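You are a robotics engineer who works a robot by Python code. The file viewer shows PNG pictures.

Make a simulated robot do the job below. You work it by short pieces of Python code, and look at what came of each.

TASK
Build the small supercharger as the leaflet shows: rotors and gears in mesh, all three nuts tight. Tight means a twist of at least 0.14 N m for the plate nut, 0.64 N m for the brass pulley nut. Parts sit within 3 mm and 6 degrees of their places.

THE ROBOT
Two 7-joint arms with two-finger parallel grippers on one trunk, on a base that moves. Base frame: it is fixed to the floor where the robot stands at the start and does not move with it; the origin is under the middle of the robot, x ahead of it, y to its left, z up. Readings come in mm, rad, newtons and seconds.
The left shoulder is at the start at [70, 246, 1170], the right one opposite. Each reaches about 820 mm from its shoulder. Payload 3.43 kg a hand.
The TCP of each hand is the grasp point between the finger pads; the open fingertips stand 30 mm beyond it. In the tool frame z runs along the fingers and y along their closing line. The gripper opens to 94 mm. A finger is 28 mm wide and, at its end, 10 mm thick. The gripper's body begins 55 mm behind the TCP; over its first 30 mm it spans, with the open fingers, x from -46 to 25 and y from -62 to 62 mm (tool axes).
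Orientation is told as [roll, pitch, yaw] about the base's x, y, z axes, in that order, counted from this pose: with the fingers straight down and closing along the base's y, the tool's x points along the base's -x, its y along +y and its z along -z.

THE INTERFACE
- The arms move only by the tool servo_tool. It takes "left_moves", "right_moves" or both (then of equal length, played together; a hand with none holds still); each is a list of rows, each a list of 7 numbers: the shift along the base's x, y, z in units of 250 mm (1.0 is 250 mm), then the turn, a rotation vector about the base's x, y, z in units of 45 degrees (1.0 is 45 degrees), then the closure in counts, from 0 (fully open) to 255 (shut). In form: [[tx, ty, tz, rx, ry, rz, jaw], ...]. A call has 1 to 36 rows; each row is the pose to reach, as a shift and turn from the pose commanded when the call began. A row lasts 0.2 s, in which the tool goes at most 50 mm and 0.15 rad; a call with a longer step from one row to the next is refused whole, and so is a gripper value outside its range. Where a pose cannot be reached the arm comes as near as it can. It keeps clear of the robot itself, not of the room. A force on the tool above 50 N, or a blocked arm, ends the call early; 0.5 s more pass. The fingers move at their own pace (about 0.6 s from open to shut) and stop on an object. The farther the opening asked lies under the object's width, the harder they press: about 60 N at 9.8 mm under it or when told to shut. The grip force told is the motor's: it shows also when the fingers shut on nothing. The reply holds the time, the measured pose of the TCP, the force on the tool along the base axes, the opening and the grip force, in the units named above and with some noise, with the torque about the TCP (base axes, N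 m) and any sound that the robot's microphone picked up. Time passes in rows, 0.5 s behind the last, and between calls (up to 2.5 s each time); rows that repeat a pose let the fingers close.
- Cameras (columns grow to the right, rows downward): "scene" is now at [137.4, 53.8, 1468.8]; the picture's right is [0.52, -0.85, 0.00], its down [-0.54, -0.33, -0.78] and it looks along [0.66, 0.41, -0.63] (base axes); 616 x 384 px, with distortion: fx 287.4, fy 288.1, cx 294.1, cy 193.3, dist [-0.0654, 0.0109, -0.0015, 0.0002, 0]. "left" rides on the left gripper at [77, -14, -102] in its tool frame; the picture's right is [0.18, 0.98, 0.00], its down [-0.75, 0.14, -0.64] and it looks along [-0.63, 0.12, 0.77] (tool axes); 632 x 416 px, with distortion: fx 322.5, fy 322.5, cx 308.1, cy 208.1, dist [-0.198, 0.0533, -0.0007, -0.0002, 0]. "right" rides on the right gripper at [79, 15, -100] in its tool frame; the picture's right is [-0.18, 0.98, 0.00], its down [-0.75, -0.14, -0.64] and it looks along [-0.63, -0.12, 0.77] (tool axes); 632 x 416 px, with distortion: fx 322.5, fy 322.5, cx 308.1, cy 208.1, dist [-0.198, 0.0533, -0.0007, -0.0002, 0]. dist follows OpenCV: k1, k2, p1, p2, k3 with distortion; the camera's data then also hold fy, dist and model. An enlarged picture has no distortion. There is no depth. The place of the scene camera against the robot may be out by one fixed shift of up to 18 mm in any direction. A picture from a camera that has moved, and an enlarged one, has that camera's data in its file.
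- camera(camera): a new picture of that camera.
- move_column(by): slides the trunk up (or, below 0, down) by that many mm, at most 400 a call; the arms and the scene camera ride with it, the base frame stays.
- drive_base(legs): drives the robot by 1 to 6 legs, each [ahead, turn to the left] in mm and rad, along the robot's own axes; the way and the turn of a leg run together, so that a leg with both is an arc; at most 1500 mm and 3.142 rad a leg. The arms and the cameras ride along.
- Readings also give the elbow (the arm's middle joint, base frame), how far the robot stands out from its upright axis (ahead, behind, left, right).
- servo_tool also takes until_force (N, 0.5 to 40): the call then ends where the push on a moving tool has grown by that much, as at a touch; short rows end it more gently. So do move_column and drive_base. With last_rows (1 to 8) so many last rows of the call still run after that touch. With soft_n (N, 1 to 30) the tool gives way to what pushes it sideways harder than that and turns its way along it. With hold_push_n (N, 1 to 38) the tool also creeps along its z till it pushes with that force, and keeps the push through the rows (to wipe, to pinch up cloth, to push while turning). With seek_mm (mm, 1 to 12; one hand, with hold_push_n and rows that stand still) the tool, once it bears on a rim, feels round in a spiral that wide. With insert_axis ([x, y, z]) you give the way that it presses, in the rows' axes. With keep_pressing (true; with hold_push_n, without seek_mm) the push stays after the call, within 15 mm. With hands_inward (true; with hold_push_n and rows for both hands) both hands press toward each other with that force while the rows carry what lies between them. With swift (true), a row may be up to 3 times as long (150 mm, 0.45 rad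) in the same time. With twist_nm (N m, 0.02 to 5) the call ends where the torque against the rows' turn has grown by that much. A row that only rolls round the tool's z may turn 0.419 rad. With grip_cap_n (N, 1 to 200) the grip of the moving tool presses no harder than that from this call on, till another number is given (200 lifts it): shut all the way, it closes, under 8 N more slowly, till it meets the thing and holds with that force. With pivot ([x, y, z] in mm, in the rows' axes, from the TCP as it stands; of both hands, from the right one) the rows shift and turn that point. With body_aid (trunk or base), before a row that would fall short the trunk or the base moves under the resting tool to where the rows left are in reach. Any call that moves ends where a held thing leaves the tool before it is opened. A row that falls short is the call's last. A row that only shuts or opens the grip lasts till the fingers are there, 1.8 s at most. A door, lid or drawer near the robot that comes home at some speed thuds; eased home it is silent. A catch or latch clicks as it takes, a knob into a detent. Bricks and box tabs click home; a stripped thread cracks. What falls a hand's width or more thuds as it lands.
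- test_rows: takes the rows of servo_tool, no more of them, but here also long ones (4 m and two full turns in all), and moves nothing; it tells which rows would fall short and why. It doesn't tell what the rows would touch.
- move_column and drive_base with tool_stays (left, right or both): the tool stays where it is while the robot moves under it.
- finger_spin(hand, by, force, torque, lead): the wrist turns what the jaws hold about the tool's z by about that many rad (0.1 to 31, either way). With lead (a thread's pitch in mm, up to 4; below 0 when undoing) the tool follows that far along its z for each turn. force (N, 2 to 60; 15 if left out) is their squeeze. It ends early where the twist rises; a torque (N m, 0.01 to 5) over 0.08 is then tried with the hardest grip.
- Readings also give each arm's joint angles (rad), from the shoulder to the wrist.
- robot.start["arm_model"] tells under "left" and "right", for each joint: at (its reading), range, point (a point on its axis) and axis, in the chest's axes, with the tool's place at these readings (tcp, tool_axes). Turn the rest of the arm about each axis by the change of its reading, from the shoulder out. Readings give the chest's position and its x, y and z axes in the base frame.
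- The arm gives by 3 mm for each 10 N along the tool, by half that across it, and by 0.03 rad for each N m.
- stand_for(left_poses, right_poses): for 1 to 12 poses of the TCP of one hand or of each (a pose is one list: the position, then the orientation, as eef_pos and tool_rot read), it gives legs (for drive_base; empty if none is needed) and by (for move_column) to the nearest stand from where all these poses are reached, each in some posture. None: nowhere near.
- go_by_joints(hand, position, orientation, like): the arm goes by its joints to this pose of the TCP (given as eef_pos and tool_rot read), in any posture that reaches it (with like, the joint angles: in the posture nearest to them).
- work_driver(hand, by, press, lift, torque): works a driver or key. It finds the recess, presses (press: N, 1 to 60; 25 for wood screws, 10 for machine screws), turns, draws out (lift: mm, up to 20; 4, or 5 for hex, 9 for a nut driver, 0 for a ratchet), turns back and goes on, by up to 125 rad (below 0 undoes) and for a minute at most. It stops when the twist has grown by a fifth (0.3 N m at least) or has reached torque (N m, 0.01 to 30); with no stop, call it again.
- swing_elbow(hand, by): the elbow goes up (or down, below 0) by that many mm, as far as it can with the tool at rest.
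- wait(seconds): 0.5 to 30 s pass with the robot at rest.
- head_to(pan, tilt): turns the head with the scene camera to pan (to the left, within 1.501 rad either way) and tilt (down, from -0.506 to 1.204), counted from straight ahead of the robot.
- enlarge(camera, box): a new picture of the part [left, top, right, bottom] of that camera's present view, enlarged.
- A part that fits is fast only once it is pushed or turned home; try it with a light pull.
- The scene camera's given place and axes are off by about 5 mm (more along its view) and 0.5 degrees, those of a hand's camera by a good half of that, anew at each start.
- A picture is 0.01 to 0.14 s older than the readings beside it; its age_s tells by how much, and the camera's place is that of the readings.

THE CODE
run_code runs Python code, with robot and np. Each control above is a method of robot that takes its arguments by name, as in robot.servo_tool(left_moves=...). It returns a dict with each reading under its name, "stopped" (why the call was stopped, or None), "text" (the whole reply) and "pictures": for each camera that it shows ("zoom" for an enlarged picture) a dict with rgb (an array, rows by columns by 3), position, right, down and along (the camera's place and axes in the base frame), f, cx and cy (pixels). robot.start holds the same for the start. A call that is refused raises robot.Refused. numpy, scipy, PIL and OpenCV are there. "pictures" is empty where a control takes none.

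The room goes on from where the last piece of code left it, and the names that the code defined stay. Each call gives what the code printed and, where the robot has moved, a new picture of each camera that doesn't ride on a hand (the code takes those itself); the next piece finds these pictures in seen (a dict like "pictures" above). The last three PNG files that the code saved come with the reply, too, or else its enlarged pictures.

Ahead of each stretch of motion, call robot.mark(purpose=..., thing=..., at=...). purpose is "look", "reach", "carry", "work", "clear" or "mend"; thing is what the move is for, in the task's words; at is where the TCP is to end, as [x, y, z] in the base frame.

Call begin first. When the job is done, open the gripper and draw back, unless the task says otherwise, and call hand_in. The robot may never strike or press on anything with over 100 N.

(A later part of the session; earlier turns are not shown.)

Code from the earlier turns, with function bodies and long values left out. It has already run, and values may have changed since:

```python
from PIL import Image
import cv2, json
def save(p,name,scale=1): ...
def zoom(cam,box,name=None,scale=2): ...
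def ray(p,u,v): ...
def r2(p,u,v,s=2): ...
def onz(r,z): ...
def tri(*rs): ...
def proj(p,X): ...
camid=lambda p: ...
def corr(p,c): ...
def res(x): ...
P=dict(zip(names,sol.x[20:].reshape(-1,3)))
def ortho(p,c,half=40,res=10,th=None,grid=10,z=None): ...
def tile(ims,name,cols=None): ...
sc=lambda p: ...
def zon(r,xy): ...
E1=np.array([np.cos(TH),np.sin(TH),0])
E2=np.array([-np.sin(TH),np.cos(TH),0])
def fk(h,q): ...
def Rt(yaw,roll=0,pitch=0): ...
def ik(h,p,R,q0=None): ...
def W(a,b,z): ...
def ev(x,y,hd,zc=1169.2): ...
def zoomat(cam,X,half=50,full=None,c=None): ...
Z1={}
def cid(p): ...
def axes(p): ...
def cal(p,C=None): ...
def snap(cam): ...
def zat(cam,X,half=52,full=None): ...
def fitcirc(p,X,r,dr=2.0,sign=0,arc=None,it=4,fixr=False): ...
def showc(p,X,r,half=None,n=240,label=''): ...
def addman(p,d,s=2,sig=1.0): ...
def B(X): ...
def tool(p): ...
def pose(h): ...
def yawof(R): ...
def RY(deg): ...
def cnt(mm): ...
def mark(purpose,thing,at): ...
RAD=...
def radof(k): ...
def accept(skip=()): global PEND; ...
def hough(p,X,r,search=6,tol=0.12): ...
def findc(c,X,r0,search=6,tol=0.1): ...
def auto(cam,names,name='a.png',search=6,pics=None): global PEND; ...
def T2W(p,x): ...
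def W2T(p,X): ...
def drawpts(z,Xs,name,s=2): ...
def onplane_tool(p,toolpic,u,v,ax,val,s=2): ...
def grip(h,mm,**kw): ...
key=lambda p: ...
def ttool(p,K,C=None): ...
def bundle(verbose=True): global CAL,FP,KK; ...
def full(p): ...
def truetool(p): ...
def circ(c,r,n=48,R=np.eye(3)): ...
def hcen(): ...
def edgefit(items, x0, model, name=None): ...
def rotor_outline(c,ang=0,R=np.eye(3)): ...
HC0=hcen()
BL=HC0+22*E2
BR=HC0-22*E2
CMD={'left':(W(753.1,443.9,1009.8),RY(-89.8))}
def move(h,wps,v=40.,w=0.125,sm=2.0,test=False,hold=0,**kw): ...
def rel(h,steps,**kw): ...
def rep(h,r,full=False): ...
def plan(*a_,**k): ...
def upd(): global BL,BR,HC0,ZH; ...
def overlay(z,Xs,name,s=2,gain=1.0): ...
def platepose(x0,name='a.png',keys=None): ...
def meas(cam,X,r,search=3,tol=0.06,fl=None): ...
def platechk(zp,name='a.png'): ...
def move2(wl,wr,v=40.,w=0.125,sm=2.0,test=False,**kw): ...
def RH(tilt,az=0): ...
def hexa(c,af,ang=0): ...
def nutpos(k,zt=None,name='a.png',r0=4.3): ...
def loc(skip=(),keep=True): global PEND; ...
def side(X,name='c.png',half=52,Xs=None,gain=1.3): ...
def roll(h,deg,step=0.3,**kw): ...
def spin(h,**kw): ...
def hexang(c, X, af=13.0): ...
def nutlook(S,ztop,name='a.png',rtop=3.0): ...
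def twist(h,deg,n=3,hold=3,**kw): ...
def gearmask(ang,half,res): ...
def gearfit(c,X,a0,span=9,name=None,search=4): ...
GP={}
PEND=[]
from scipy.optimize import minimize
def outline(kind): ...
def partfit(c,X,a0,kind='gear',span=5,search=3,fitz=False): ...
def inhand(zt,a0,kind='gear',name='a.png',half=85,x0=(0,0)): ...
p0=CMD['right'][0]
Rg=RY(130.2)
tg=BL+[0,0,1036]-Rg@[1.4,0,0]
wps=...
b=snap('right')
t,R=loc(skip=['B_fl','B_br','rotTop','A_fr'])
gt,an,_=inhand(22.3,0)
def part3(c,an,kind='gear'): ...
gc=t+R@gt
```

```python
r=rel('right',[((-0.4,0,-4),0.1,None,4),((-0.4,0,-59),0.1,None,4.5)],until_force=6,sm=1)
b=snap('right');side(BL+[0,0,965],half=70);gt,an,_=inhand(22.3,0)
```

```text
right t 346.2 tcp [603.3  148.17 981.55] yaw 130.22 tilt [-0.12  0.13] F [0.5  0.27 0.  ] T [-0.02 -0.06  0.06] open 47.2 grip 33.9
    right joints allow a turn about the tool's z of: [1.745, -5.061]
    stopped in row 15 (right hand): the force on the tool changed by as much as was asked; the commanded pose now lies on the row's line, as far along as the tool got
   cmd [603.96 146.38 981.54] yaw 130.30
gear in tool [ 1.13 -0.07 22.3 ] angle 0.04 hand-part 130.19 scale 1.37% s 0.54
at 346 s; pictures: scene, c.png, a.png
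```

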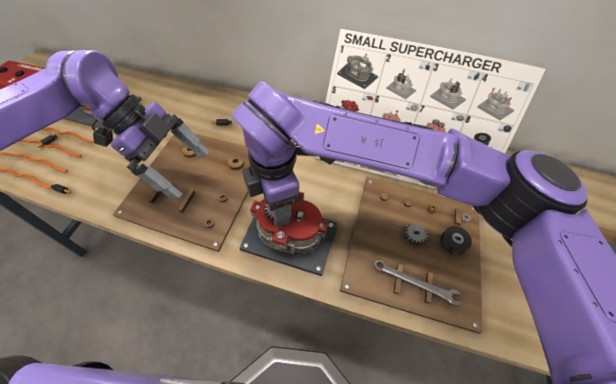

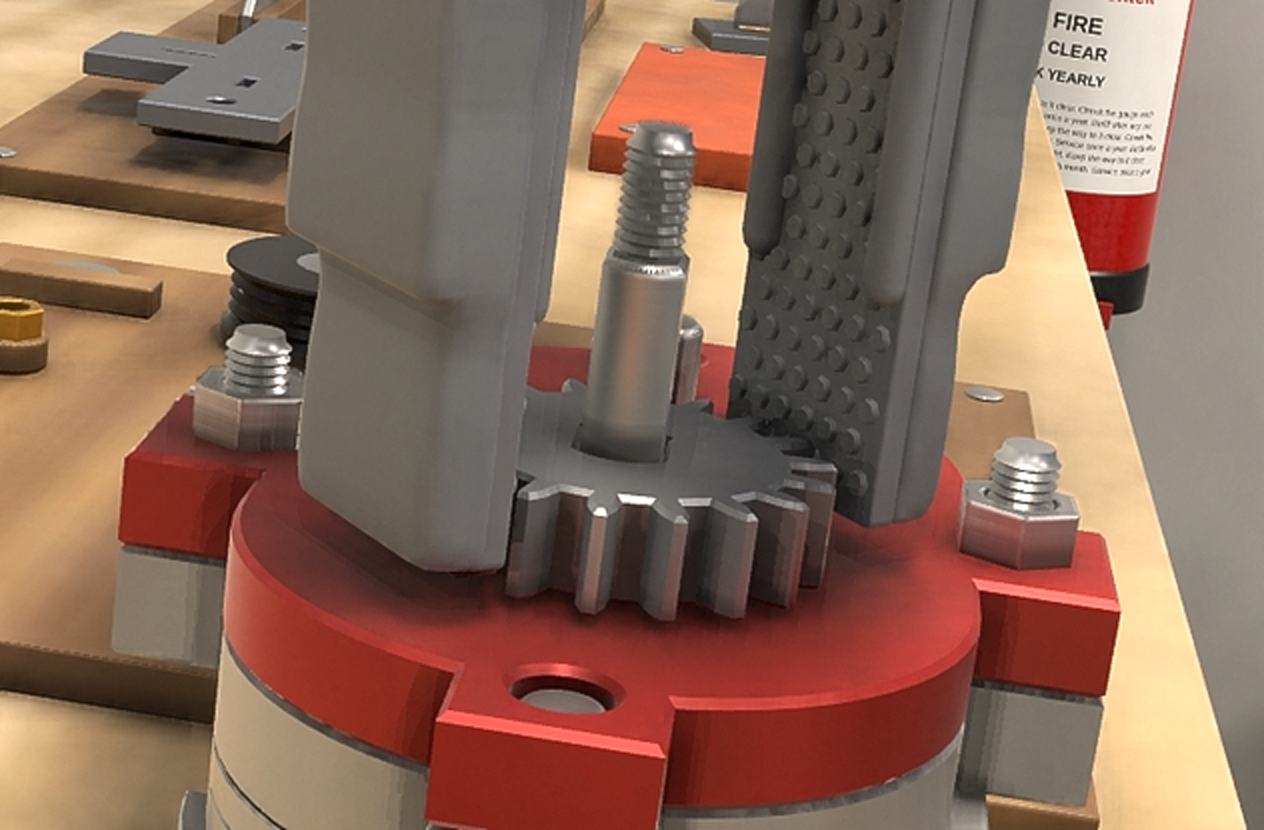

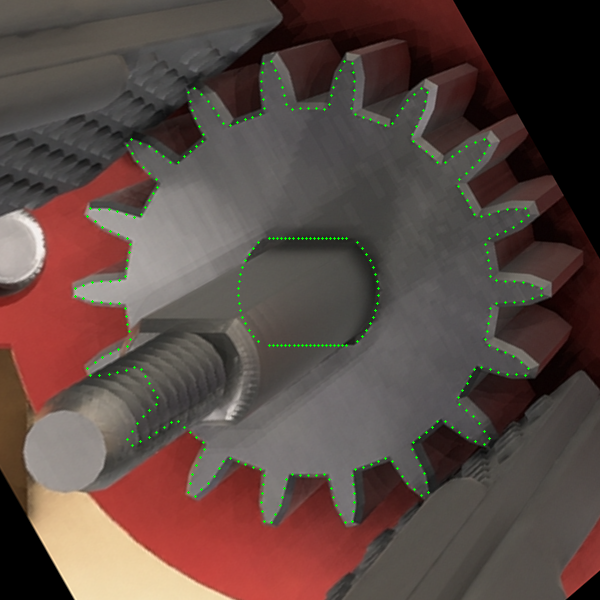

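```python
p0=CMD['right'][0]
mark('clear','first gear',p0+[0,0,55])
r=move('right',[(p0,None,cnt(55)),(p0+[0,0,8],None,None,8)],sm=1)
g=GP['g2'][0]+[0,0,22.7]+W(0.3,-0.5,0)
mark('reach','second gear',g)
r=move('right',[(p0+[0,0,60],None,None,28),(p0+W(30,-110,55),RY(160),cnt(58)),(g+W(-5,10,60),RY(204.25),None),(g+[0,0,16],None,None,25),(g,None,None,8)])
gt,an,_=inhand(22.5,14.25)
b=snap('right');save(b,'b.png',1)
```

```text
right t 347.4 tcp [603.6  147.17 990.22] yaw 130.11 tilt [-0.16  0.09] F [ 0.58 -0.17 -0.1 ] T [-0.   -0.01  0.02] open 54.8 grip 0.0
    right joints allow a turn about the tool's z of: [1.745, -5.061]
   cmd [603.96 146.38 989.54] yaw 130.30
right t 351.4 tcp [ 688.33 -135.23  897.51] yaw -156.02 tilt [-0.32  0.1 ] F [-0.51  0.04 -0.1 ] T [ 0.02  0.01 -0.01] open 58.3 grip 0.1
    right joints allow a turn about the tool's z of: [3.316, -3.316]
   cmd [ 691.06 -136.04  895.  ] yaw -155.75
gear in tool [ 1.86 -0.32 22.49] angle 14.32 hand-part -170.34 scale -0.93% s 0.49
at 351 s; pictures: scene, a.png, b.png
```

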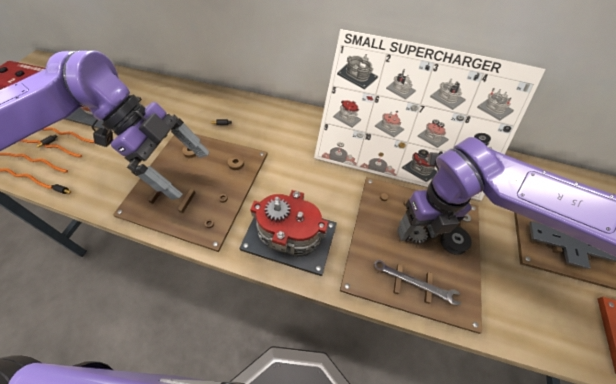

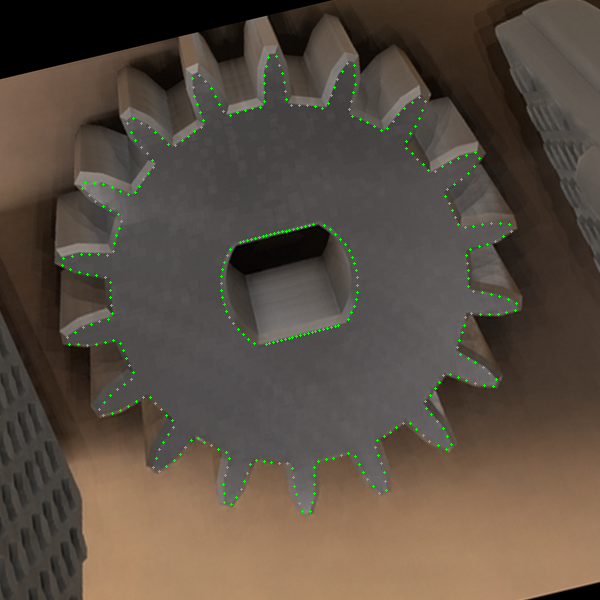

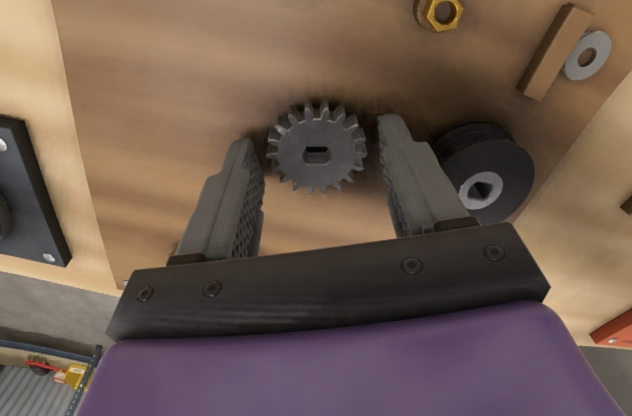

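```python
r=rel('right',[((0,0,-2.2),None,cnt(53),1.2),((0,0,-2.2),None,cnt(41.5))],sm=1,hold=2)
def inhand2(a0,kind='gear',z0=22.5,s0=1.1,**k):
    fl=snap('right');t_,R_=tool(fl);X=t_+R_@[0,0,z0];z=zat('right',X,k.get('half',85),fl);c=cal(z)
    Xc,an,sc_,s,im=partfit(c,X,a0,kind);Image.fromarray(im).save(k.get('name','a.png'))
    o=c['position'];Xc=o+(Xc-o)*(100+s0)/(100+sc_)
    print(kind,'in tool',(Xc-t_)@R_,'angle %.2f'%an,'hand-part %.2f'%((yawof(R_)-an)%360),'scale %.2f%% s %.2f'%(sc_,s));return (Xc-t_)@R_,an,(yawof(R_)-an)%360
gt,an,dy=inhand2(14.3)
CMD['right']=(CMD['right'][0]+W(-0.8,0.3,1.5),CMD['right'][1])
mark('carry','second gear',BR+[0,0,982])
p0=CMD['right'][0];Rg=RY(dy-90);tg=BR+[0,0,962+4+11.7+gt[2]]-Rg@[gt[0],gt[1],0];print(B(tg),dy-90)
wps=[(p0+[0,0,10],None,None,7),(p0+W(-10,20,100),RY(180),None,32),(tg+W(10,-55,22),Rg,None),(tg+[0,0,10],None,None,22),(tg,None,None,8)]
r=move('right',wps)
b=snap('right');save(b,'b.png',2)
auto('right',['stud_b','stud_f','A_fr','A_br','B_bl','rotTop'],search=3,name='c.png')
```

```text
right t 353.2 tcp [ 690.25 -135.57  896.18] yaw -156.01 tilt [-0.3   0.11] F [-0.46 -0.49  5.6 ] T [0.01 0.01 0.01] open 47.1 grip 35.2
    right joints allow a turn about the tool's z of: [3.316, -3.316]
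   cmd [ 691.06 -136.04  892.8 ] yaw -155.75
gear in tool [ 0.02 -0.08 23.33] angle 14.30 hand-part 189.69 scale 0.45% s 0.44
[ 605.19  101.32 1001.03] 99.6890211134282
right t 358.2 tcp [606.15 102.29 999.61] yaw 99.94 tilt [-0.    0.44] F [ 0.67  0.53 -1.5 ] T [0. 0. 0.] open 47.1 grip 34.5
    right joints allow a turn about the tool's z of: [1.222, -5.585]
   cmd [ 605.19  101.32 1001.03] yaw 99.69
stud_b d [ 0.34 -1.71] r 3.04 s 0.11
stud_f d [-0.75  2.69] r 2.88 s 0.10
A_fr d [-0.21  1.2 ] r 4.94 s 0.51
A_br d [-0.65  1.25] r 4.96 s 0.65
B_bl d [-2.69  1.06] r 4.29 s 0.07
rotTop d [ 0.17 -3.15] r 3.29 s 0.16
at 358 s; pictures: scene, a.png, b.png, c.png
```

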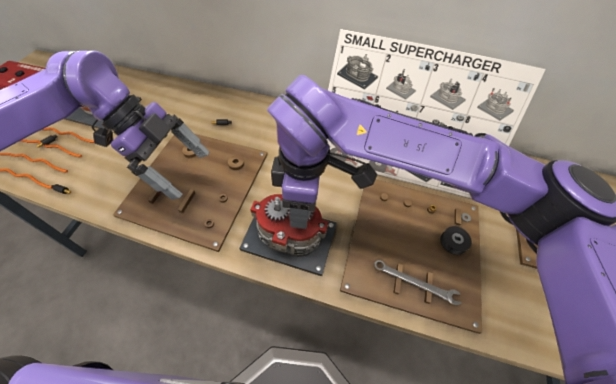

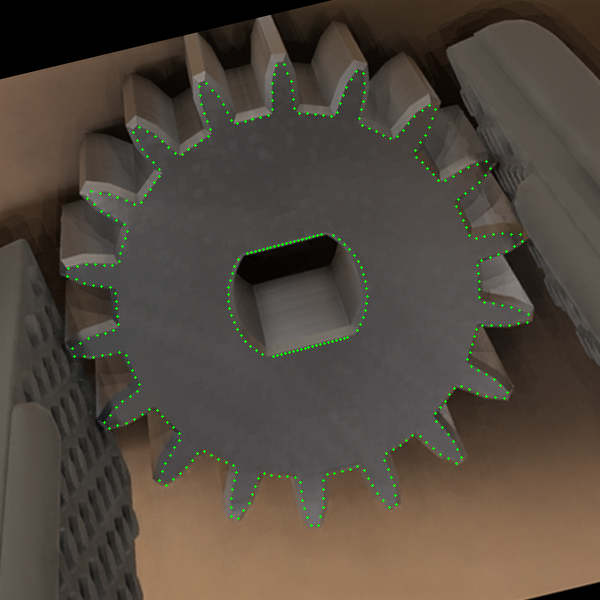

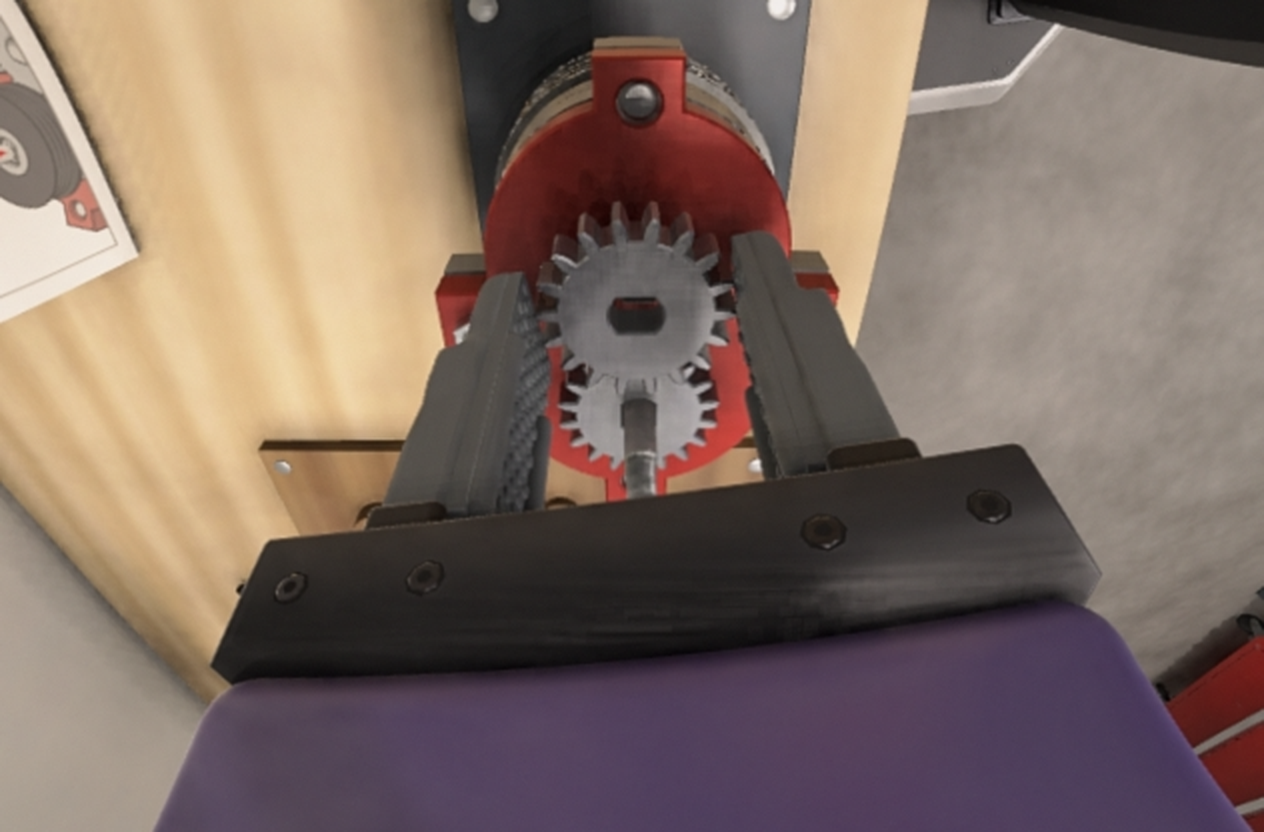

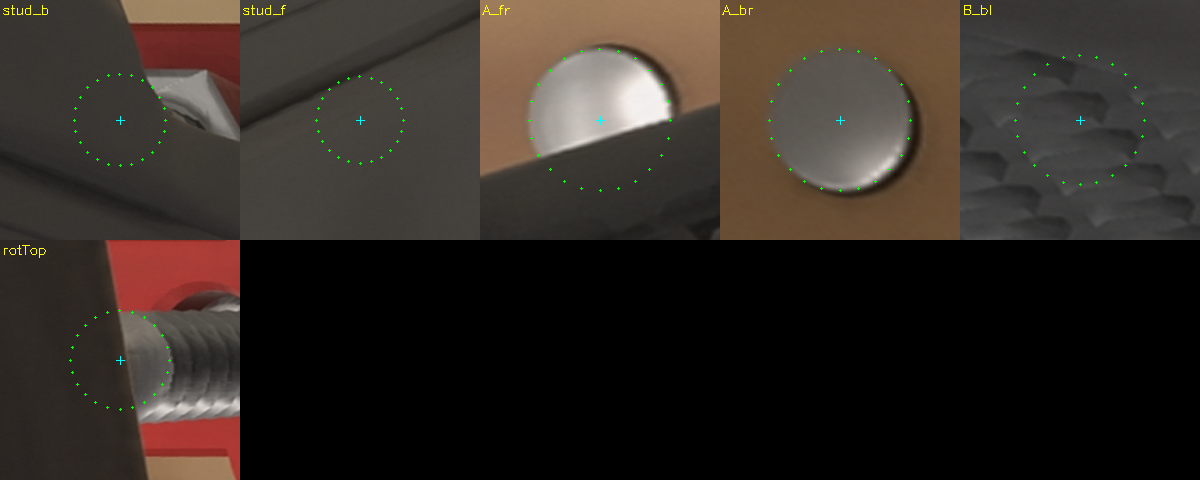

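```python
keep=[o for o in PEND if o[1] in('A_fr','A_br')]
auto('right',['B_br','B_fr','pinR'],search=3,name='c.png');PEND+=keep;t,R=loc(skip=['pinR'])
gt,an,dy=inhand2(-90,z0=23.3);gc=t+R@gt;print('gear - shaft',B(gc-BR),'gear angle',yawof(R)-dy)
z=zat('scene',BL+[0,0,959.5],52);Xc,an1,sc_,s,im=partfit(cal(z),BL+[0,0,959.4],0);print('gear1',B(Xc-BL),an1,s);Image.fromarray(im).save('b.png')
```

```text
B_br d [-0.58  1.44] r 4.98 s 0.91
B_fr d [-0.15  1.44] r 4.77 s 0.75
pinR d [-0.26  1.51] r 3.77 s 0.65
true tcp [ 606.51  100.94 1000.16] yaw 99.94 tilt [-0.    0.37] res 0.5
gear in tool [ 0.07 -0.04 23.46] angle -89.77 hand-part 189.71 scale 0.98% s 0.65
gear - shaft [  1.3   -0.27 976.7 ] gear angle -89.76887305141929
gear1 [  0.64   1.09 959.4 ] 0.015696060701164413 0.4815221154496377
at 358 s; pictures: c.png, a.png, b.png
```

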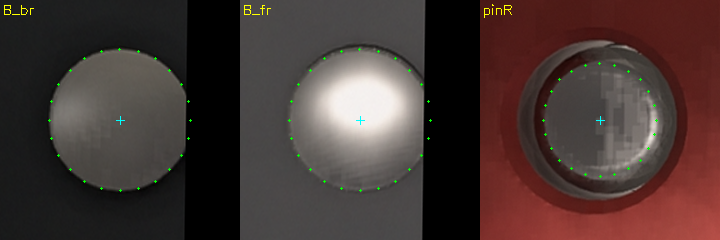

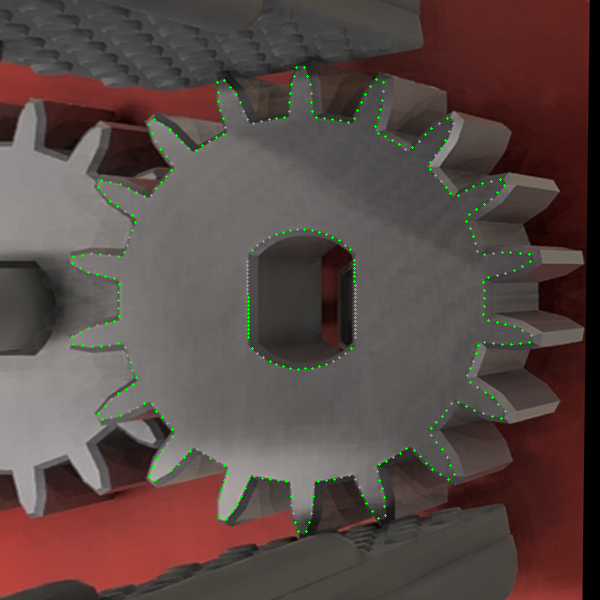

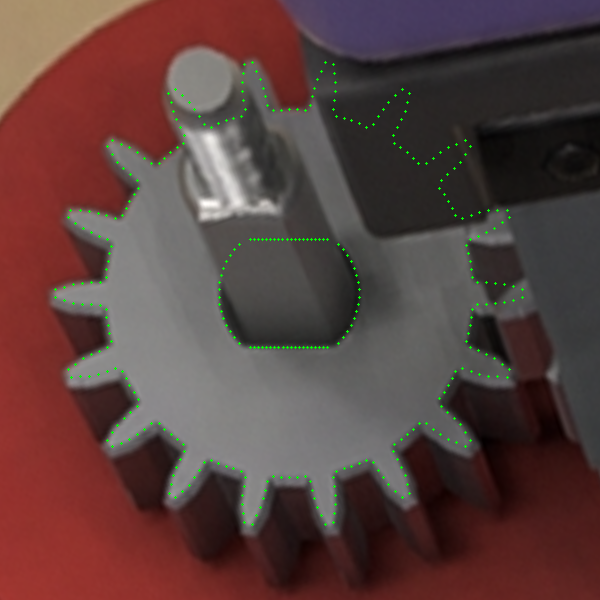

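```python
r=rel('right',[((-1.2,0.3,-1),-0.2,None,1.0),((-1.2,0.3,-21),-0.2,None,2.5)],until_force=6,sm=1)
b=snap('right');side(HC0+[0,0,960],half=70);gt,an,dy=inhand2(-90,z0=23.3,half=110)
```

```text
right t 361.0 tcp [604.96 102.44 983.38] yaw 99.37 tilt [-0.14  0.49] F [-0.4   2.93 -0.5 ] T [ 0.04  0.02 -0.01] open 47.1 grip 34.6
    right joints allow a turn about the tool's z of: [1.222, -5.585]
    stopped in row 11 (right hand): the force on the tool changed by as much as was asked; the commanded pose now lies on the row's line, as far along as the tool got
   cmd [603.99 101.62 983.38] yaw 99.49
gear in tool [ 0.22 -0.04 23.22] angle -90.38 hand-part 189.74 scale 1.16% s 0.62
at 361 s; pictures: scene, c.png, a.png
```

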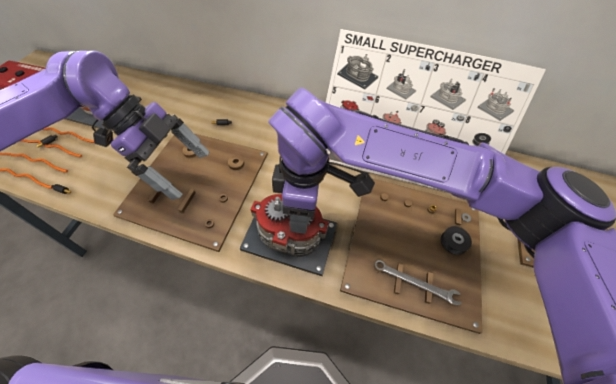

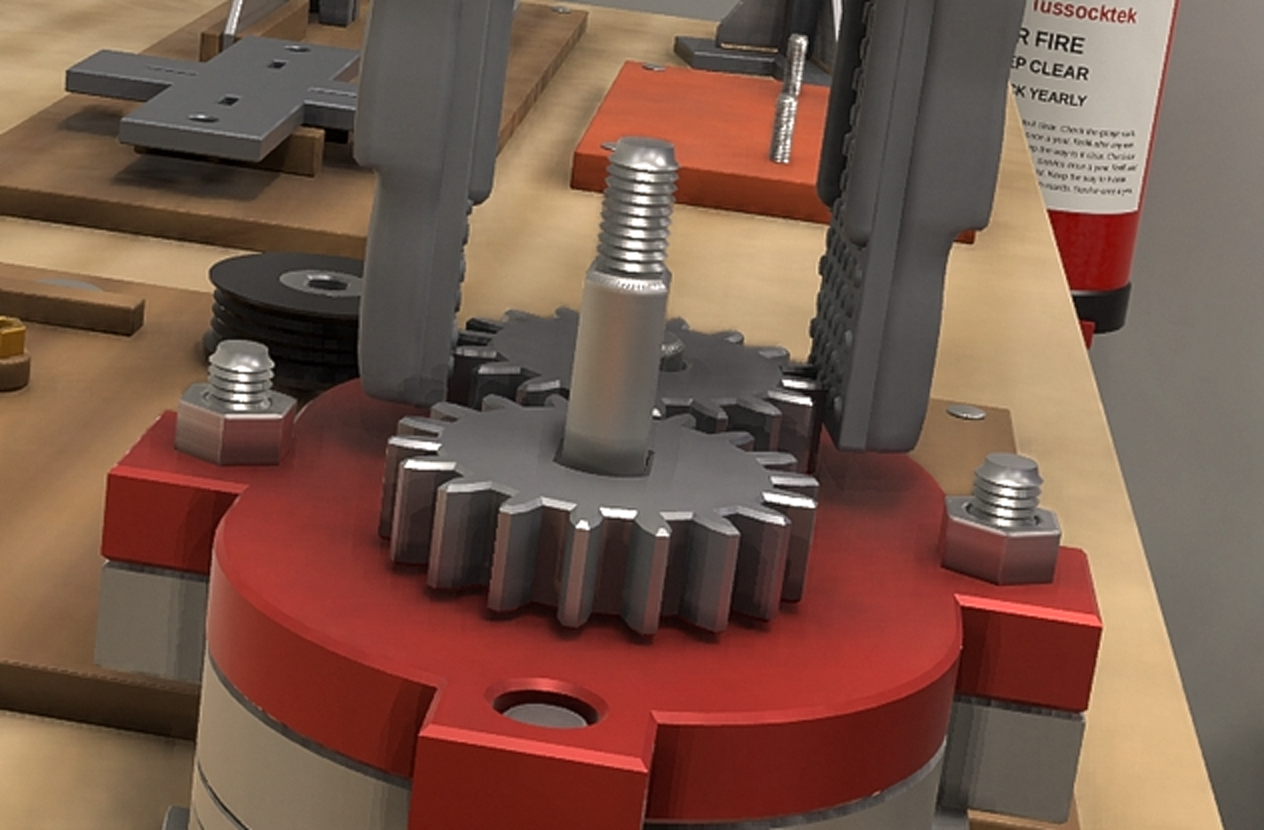

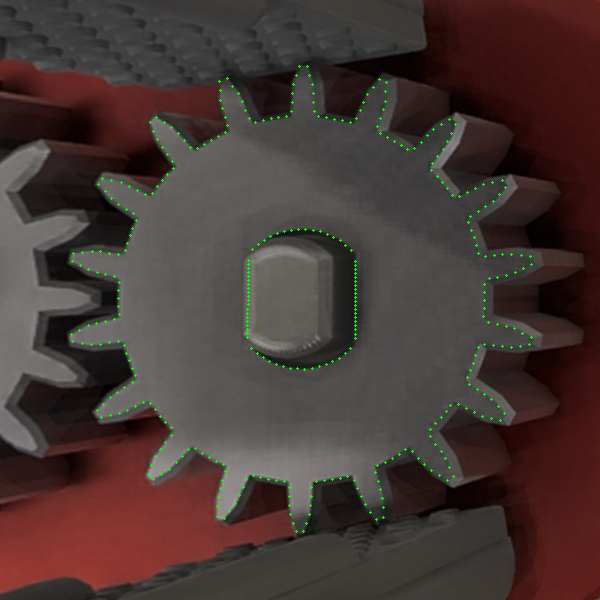

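```python
print(B(P['pulley']),B(P['washer']),B(P['C_br']))
zp=Z1['pul'];Xc,anp,sc_,s,im=partfit(full(zp),P['pulley'],3,'pulley');print(B(Xc),anp,sc_,s)
X,rr,s=findc(full(zp),P['washer'],4.3,3,0.12);print('washer',B(X),rr,s);WS=X
tile([im,ortho(full(zp),WS,35,10,z=861.0),ortho(full(zp),WS,35,10,z=869)],'a.png')
z=zat('scene',WS,52);save(z,'b.png',2)
```

```text
[ 697.15 -218.2   882.15] [ 769.47 -246.08  864.13] [ 803.31 -264.84  861.22]
[ 697.52 -218.63  882.15] 3.3097048380868275 0.7818594731221763 0.42062058959938114
washer [ 769.83 -245.73  864.13] 4.264 0.8752327087490585
at 361 s; pictures: b.png
```

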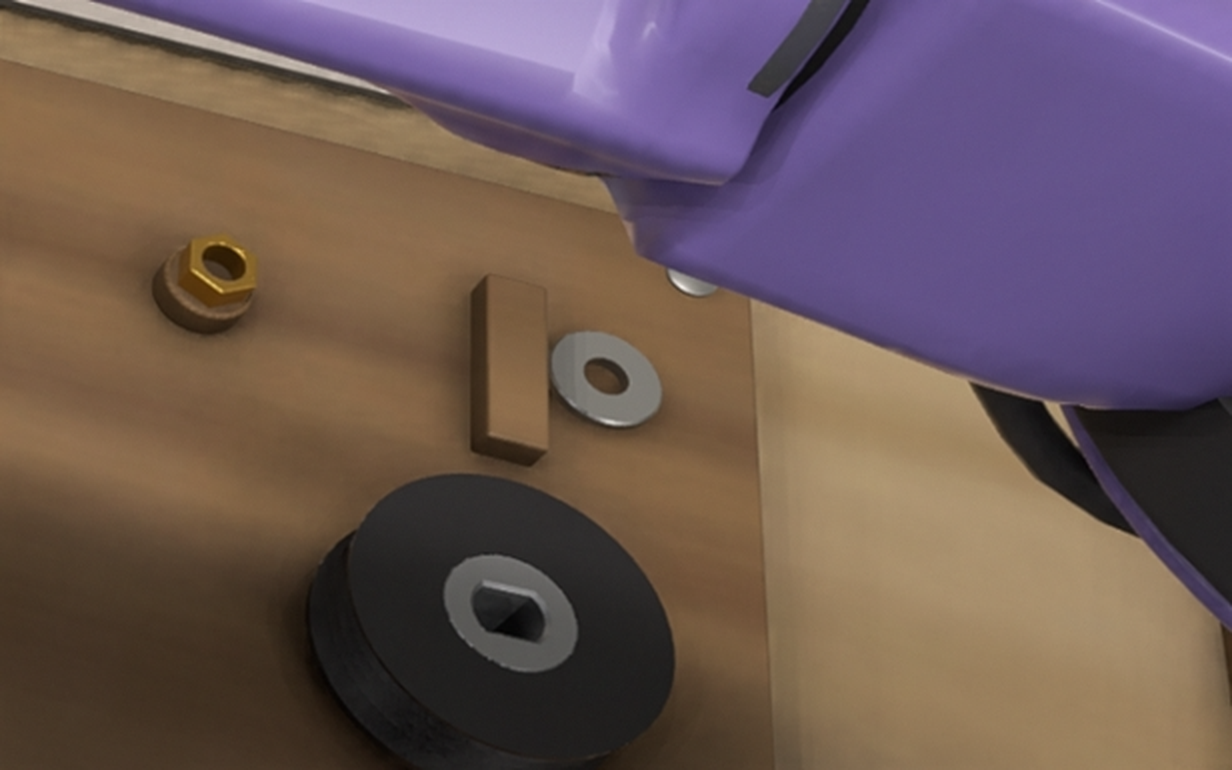

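```python
c=cal(z)
b0=onz(r2(c,529,465),860.3);print('near right bottom',B(b0));print('top',B(zon(r2(c,547,449),b0)))
zt=zon(r2(c,547,449),b0)[2]
for uv in[(488,431),(547,449),(547,289),(489,275)]:print(B(onz(r2(c,*uv),zt)))
X,rr,s=findc(c,WS,4.3,3,0.12);print(B(X))
tile([im,ortho(full(zp),WS,30,10,z=zt)],'c.png')
```

```text
near right bottom [ 746.28 -232.48  860.3 ]
top [ 746.21 -232.58  867.28]
[ 746.77 -221.41  867.28]
[ 746.21 -232.58  867.28]
[ 785.11 -232.93  867.28]
[ 784.88 -221.59  867.28]
[ 769.77 -245.62  864.13]
at 361 s; pictures: c.png
```

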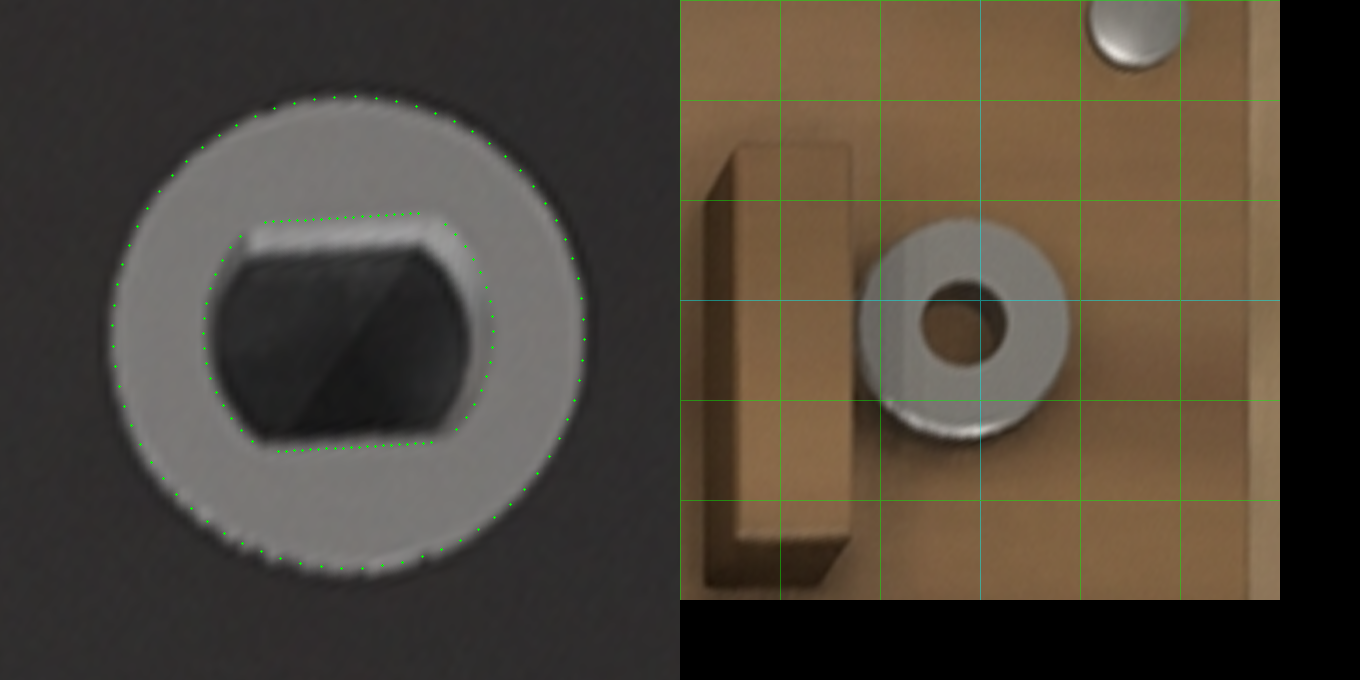

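```python
p0=CMD['right'][0]
mark('clear','second gear',p0+[0,0,30])
r=move('right',[(p0,None,cnt(55)),(p0+[0,0,8],None,None,8)],sm=1)
g=W(697.3,-218.4,891.8)
mark('reach','pulley',g)
r=move('right',[(p0+[0,0,30],None,None,24),(p0+W(30,-110,20),RY(96),cnt(68)),(g+W(-3,10,60),RY(93.3),None),(g+[0,0,22],None,None,25),(g,None,None,8)])
b=snap('right');save(b,'b.png',1)
gt,an,dy=inhand2(3.3,'pulley',z0=9.5,s0=0.0,half=60)
auto('right',['brass','C_bl','C_br','C_fl','C_fr'],search=3,name='c.png')
```

```text
right t 362.5 tcp [605.16 102.54 990.82] yaw 99.39 tilt [-0.04  0.01] F [ 0.08  0.29 -0.6 ] T [0.01 0.01 0.  ] open 54.8 grip 0.0
    right joints allow a turn about the tool's z of: [1.222, -5.585]
   cmd [603.99 101.62 991.38] yaw 99.49
right t 366.1 tcp [ 697.93 -218.16  892.42] yaw 93.20 tilt [0.01 0.44] F [-0.56 -0.15  0.2 ] T [ 0.   -0.03 -0.02] open 68.0 grip 0.0
    right joints allow a turn about the tool's z of: [1.047, -5.061]
   cmd [ 697.3 -218.4  891.8] yaw 93.30
pulley in tool [-0.42  0.99 10.04] angle -0.54 hand-part 93.73 scale -0.46% s 0.68
brass d [ 2.45 -0.77] r 4.42 s 0.20
C_bl d [-0.62 -2.15] r 4.96 s 0.01
C_br d [-1.12  1.11] r 4.96 s 0.81
C_fl d [ 0.05 -2.96] r 4.41 s 0.01
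C_fr d [9.27 9.31] r 4.35 s 0.00
at 366 s; pictures: scene, b.png, a.png, c.png
```

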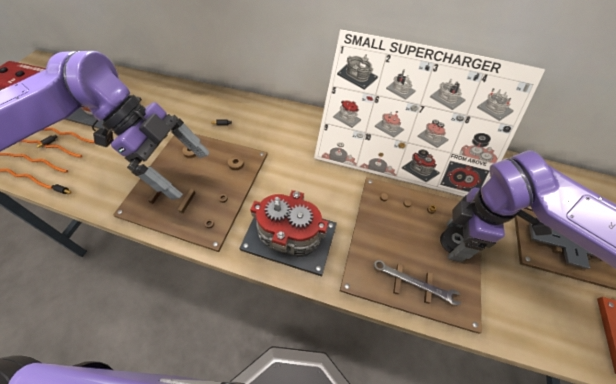

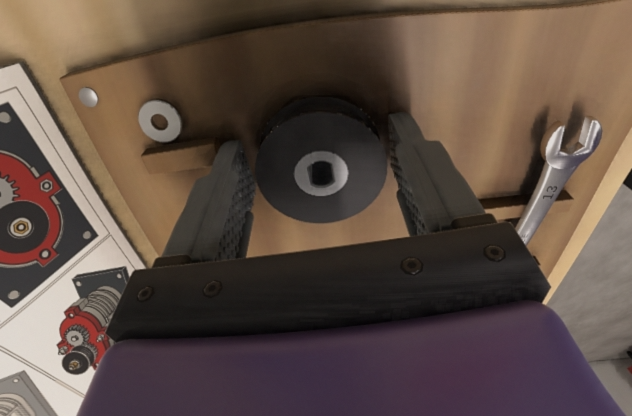

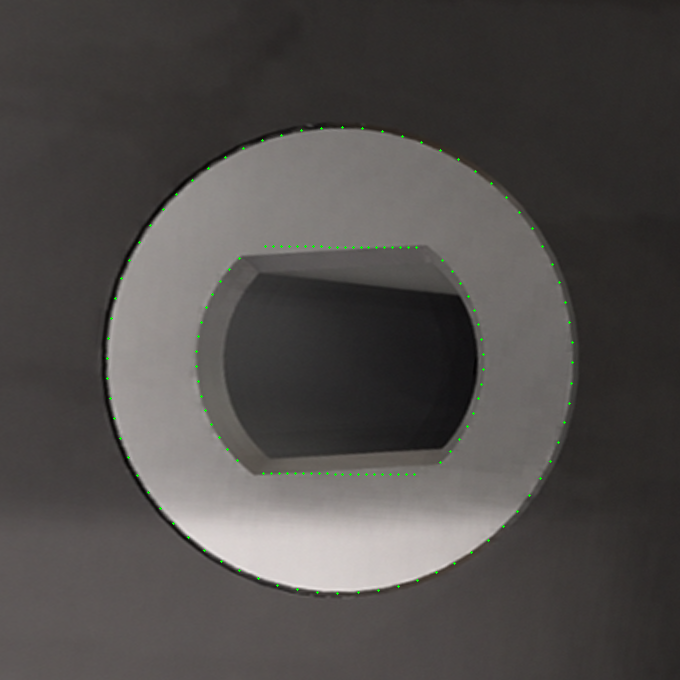

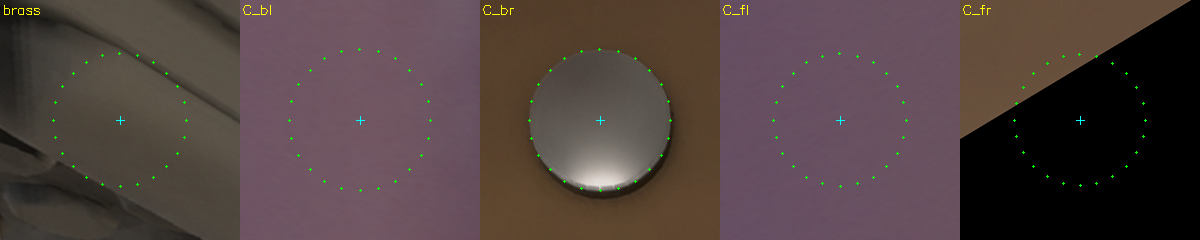

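```python
keep=[o for o in PEND if o[1]=='C_br']
_outline=outline
def outline(kind):
    p_,n_=_outline(kind)
    if kind=='pulley':
        m=np.isclose(np.abs(p_[:,1]),5.7)&(np.abs(p_[:,0])<3.9);p_[m,1]*=5.42/5.7
    return p_,n_
RAD['was']=4.27;P['washer']=WS
auto('right',['washer','pulley'],search=3,name='c.png');wr_=PEND[0];PEND=keep+PEND[1:];t,R=loc()
X,e=tri(ray(full(wr_[0]),wr_[2],wr_[3]),ray(full(zp),*proj(full(zp),WS)[0]));print('washer',B(X),e)
gt,an,dy=inhand2(3.3,'pulley',z0=9.5,s0=0.0,half=60)
r=grip('right',49)
gt,an,dy=inhand2(3.3,'pulley',z0=9.5,s0=0.0,half=60)
zz=zat('scene',HC0+[0,0,960],52);save(zz,'b.png',2)
```

```text
washer d [-0.63  0.36] r 4.32 s 0.95
pulley d [-0.23  0.66] r 11.70 s 0.95
true tcp [ 698.13 -219.5   893.42] yaw 93.19 tilt [0.04 0.42] res 0.2
washer [ 770.38 -246.07  863.44] [0.02, 0.02]
pulley in tool [-0.19  1.    9.66] angle 3.42 hand-part 89.78 scale -0.14% s 0.73
right t 366.7 tcp [ 697.87 -218.18  892.09] yaw 93.19 tilt [-0.03  0.42] F [-0.95 -1.49  0.3 ] T [0.02 0.03 0.03] open 56.2 grip 43.9
    right joints allow a turn about the tool's z of: [1.047, -5.061]
pulley in tool [-0.11  0.05  9.26] angle 3.21 hand-part 89.98 scale 0.21% s 0.75
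at 367 s; pictures: scene, c.png, a.png, b.png
```

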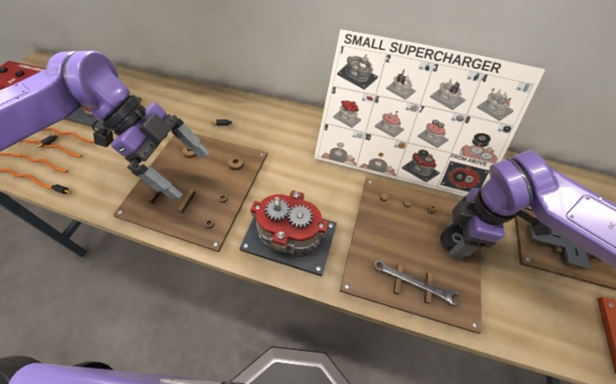

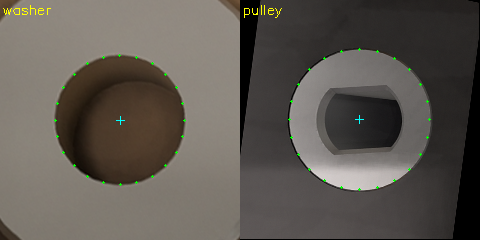

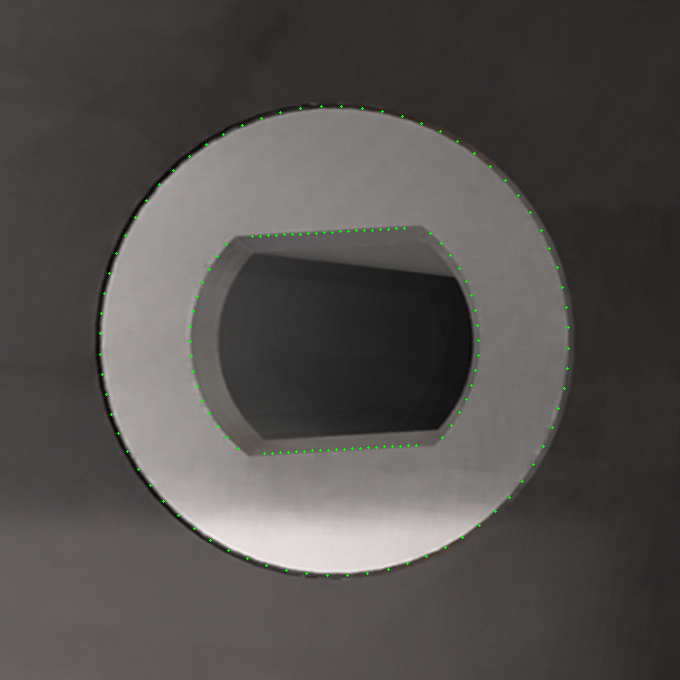

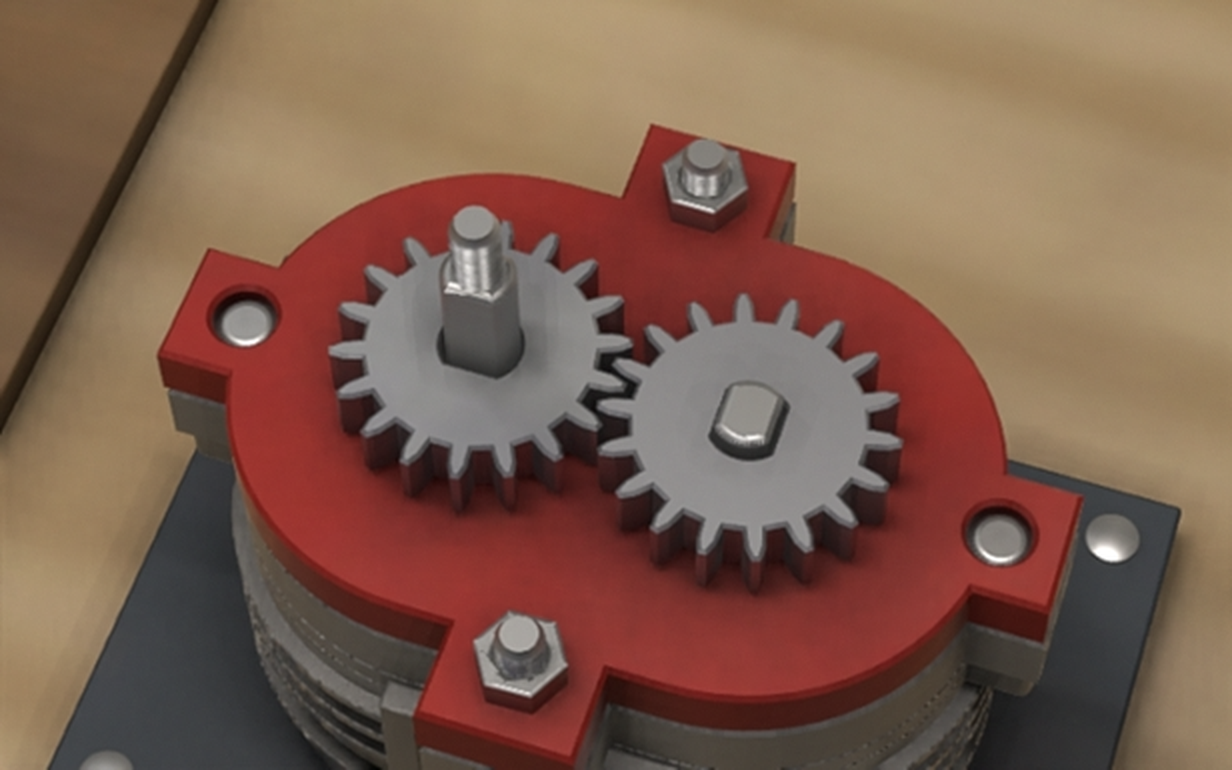

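```python
CMD['right']=(W(697.6,-218.9,892.5),CMD['right'][1])
mark('carry','pulley',BL+[0,0,992])
p0=CMD['right'][0];Rg=RY(90.0);tg=BL+[0,0,1035]-Rg@[-0.7,0,0]
wps=[(p0+[0,0,12],None,None,7),(p0+W(-10,30,110),None,None,32),(tg+W(10,-60,20),Rg,None),(tg+[0,0,10],None,None,22),(tg,None,None,8)]
r=move('right',wps)
b=snap('right');save(b,'b.png',2)
auto('right',['stud_b','stud_f','A_fr','A_br','B_br','B_fr','pinR'],search=3,name='a.png')
lz=side(BL+[0,0,1003],half=60)
```

```text
right t 370.9 tcp [ 607.39  146.32 1035.  ] yaw 90.08 tilt [-0.06  0.16] F [-0.26  0.18 -2.2 ] T [ 0.02 -0.02  0.  ] open 56.3 grip 36.4
    right joints allow a turn about the tool's z of: [1.047, -5.585]
   cmd [ 605.26  144.61 1035.  ] yaw 90.00
stud_b d [0.36 0.51] r 2.96 s 0.72
stud_f d [0.38 0.41] r 2.98 s 0.95
A_fr d [-2.81 -0.94] r 5.15 s 0.13
A_br d [0.48 1.23] r 4.97 s 0.66
B_br d [9.22 9.24] r 4.32 s 0.00
B_fr d [9.35 9.23] r 4.34 s 0.00
pinR d [7.58 7.72] r 3.03 s 0.00
at 371 s; pictures: scene, b.png, a.png, c.png
```

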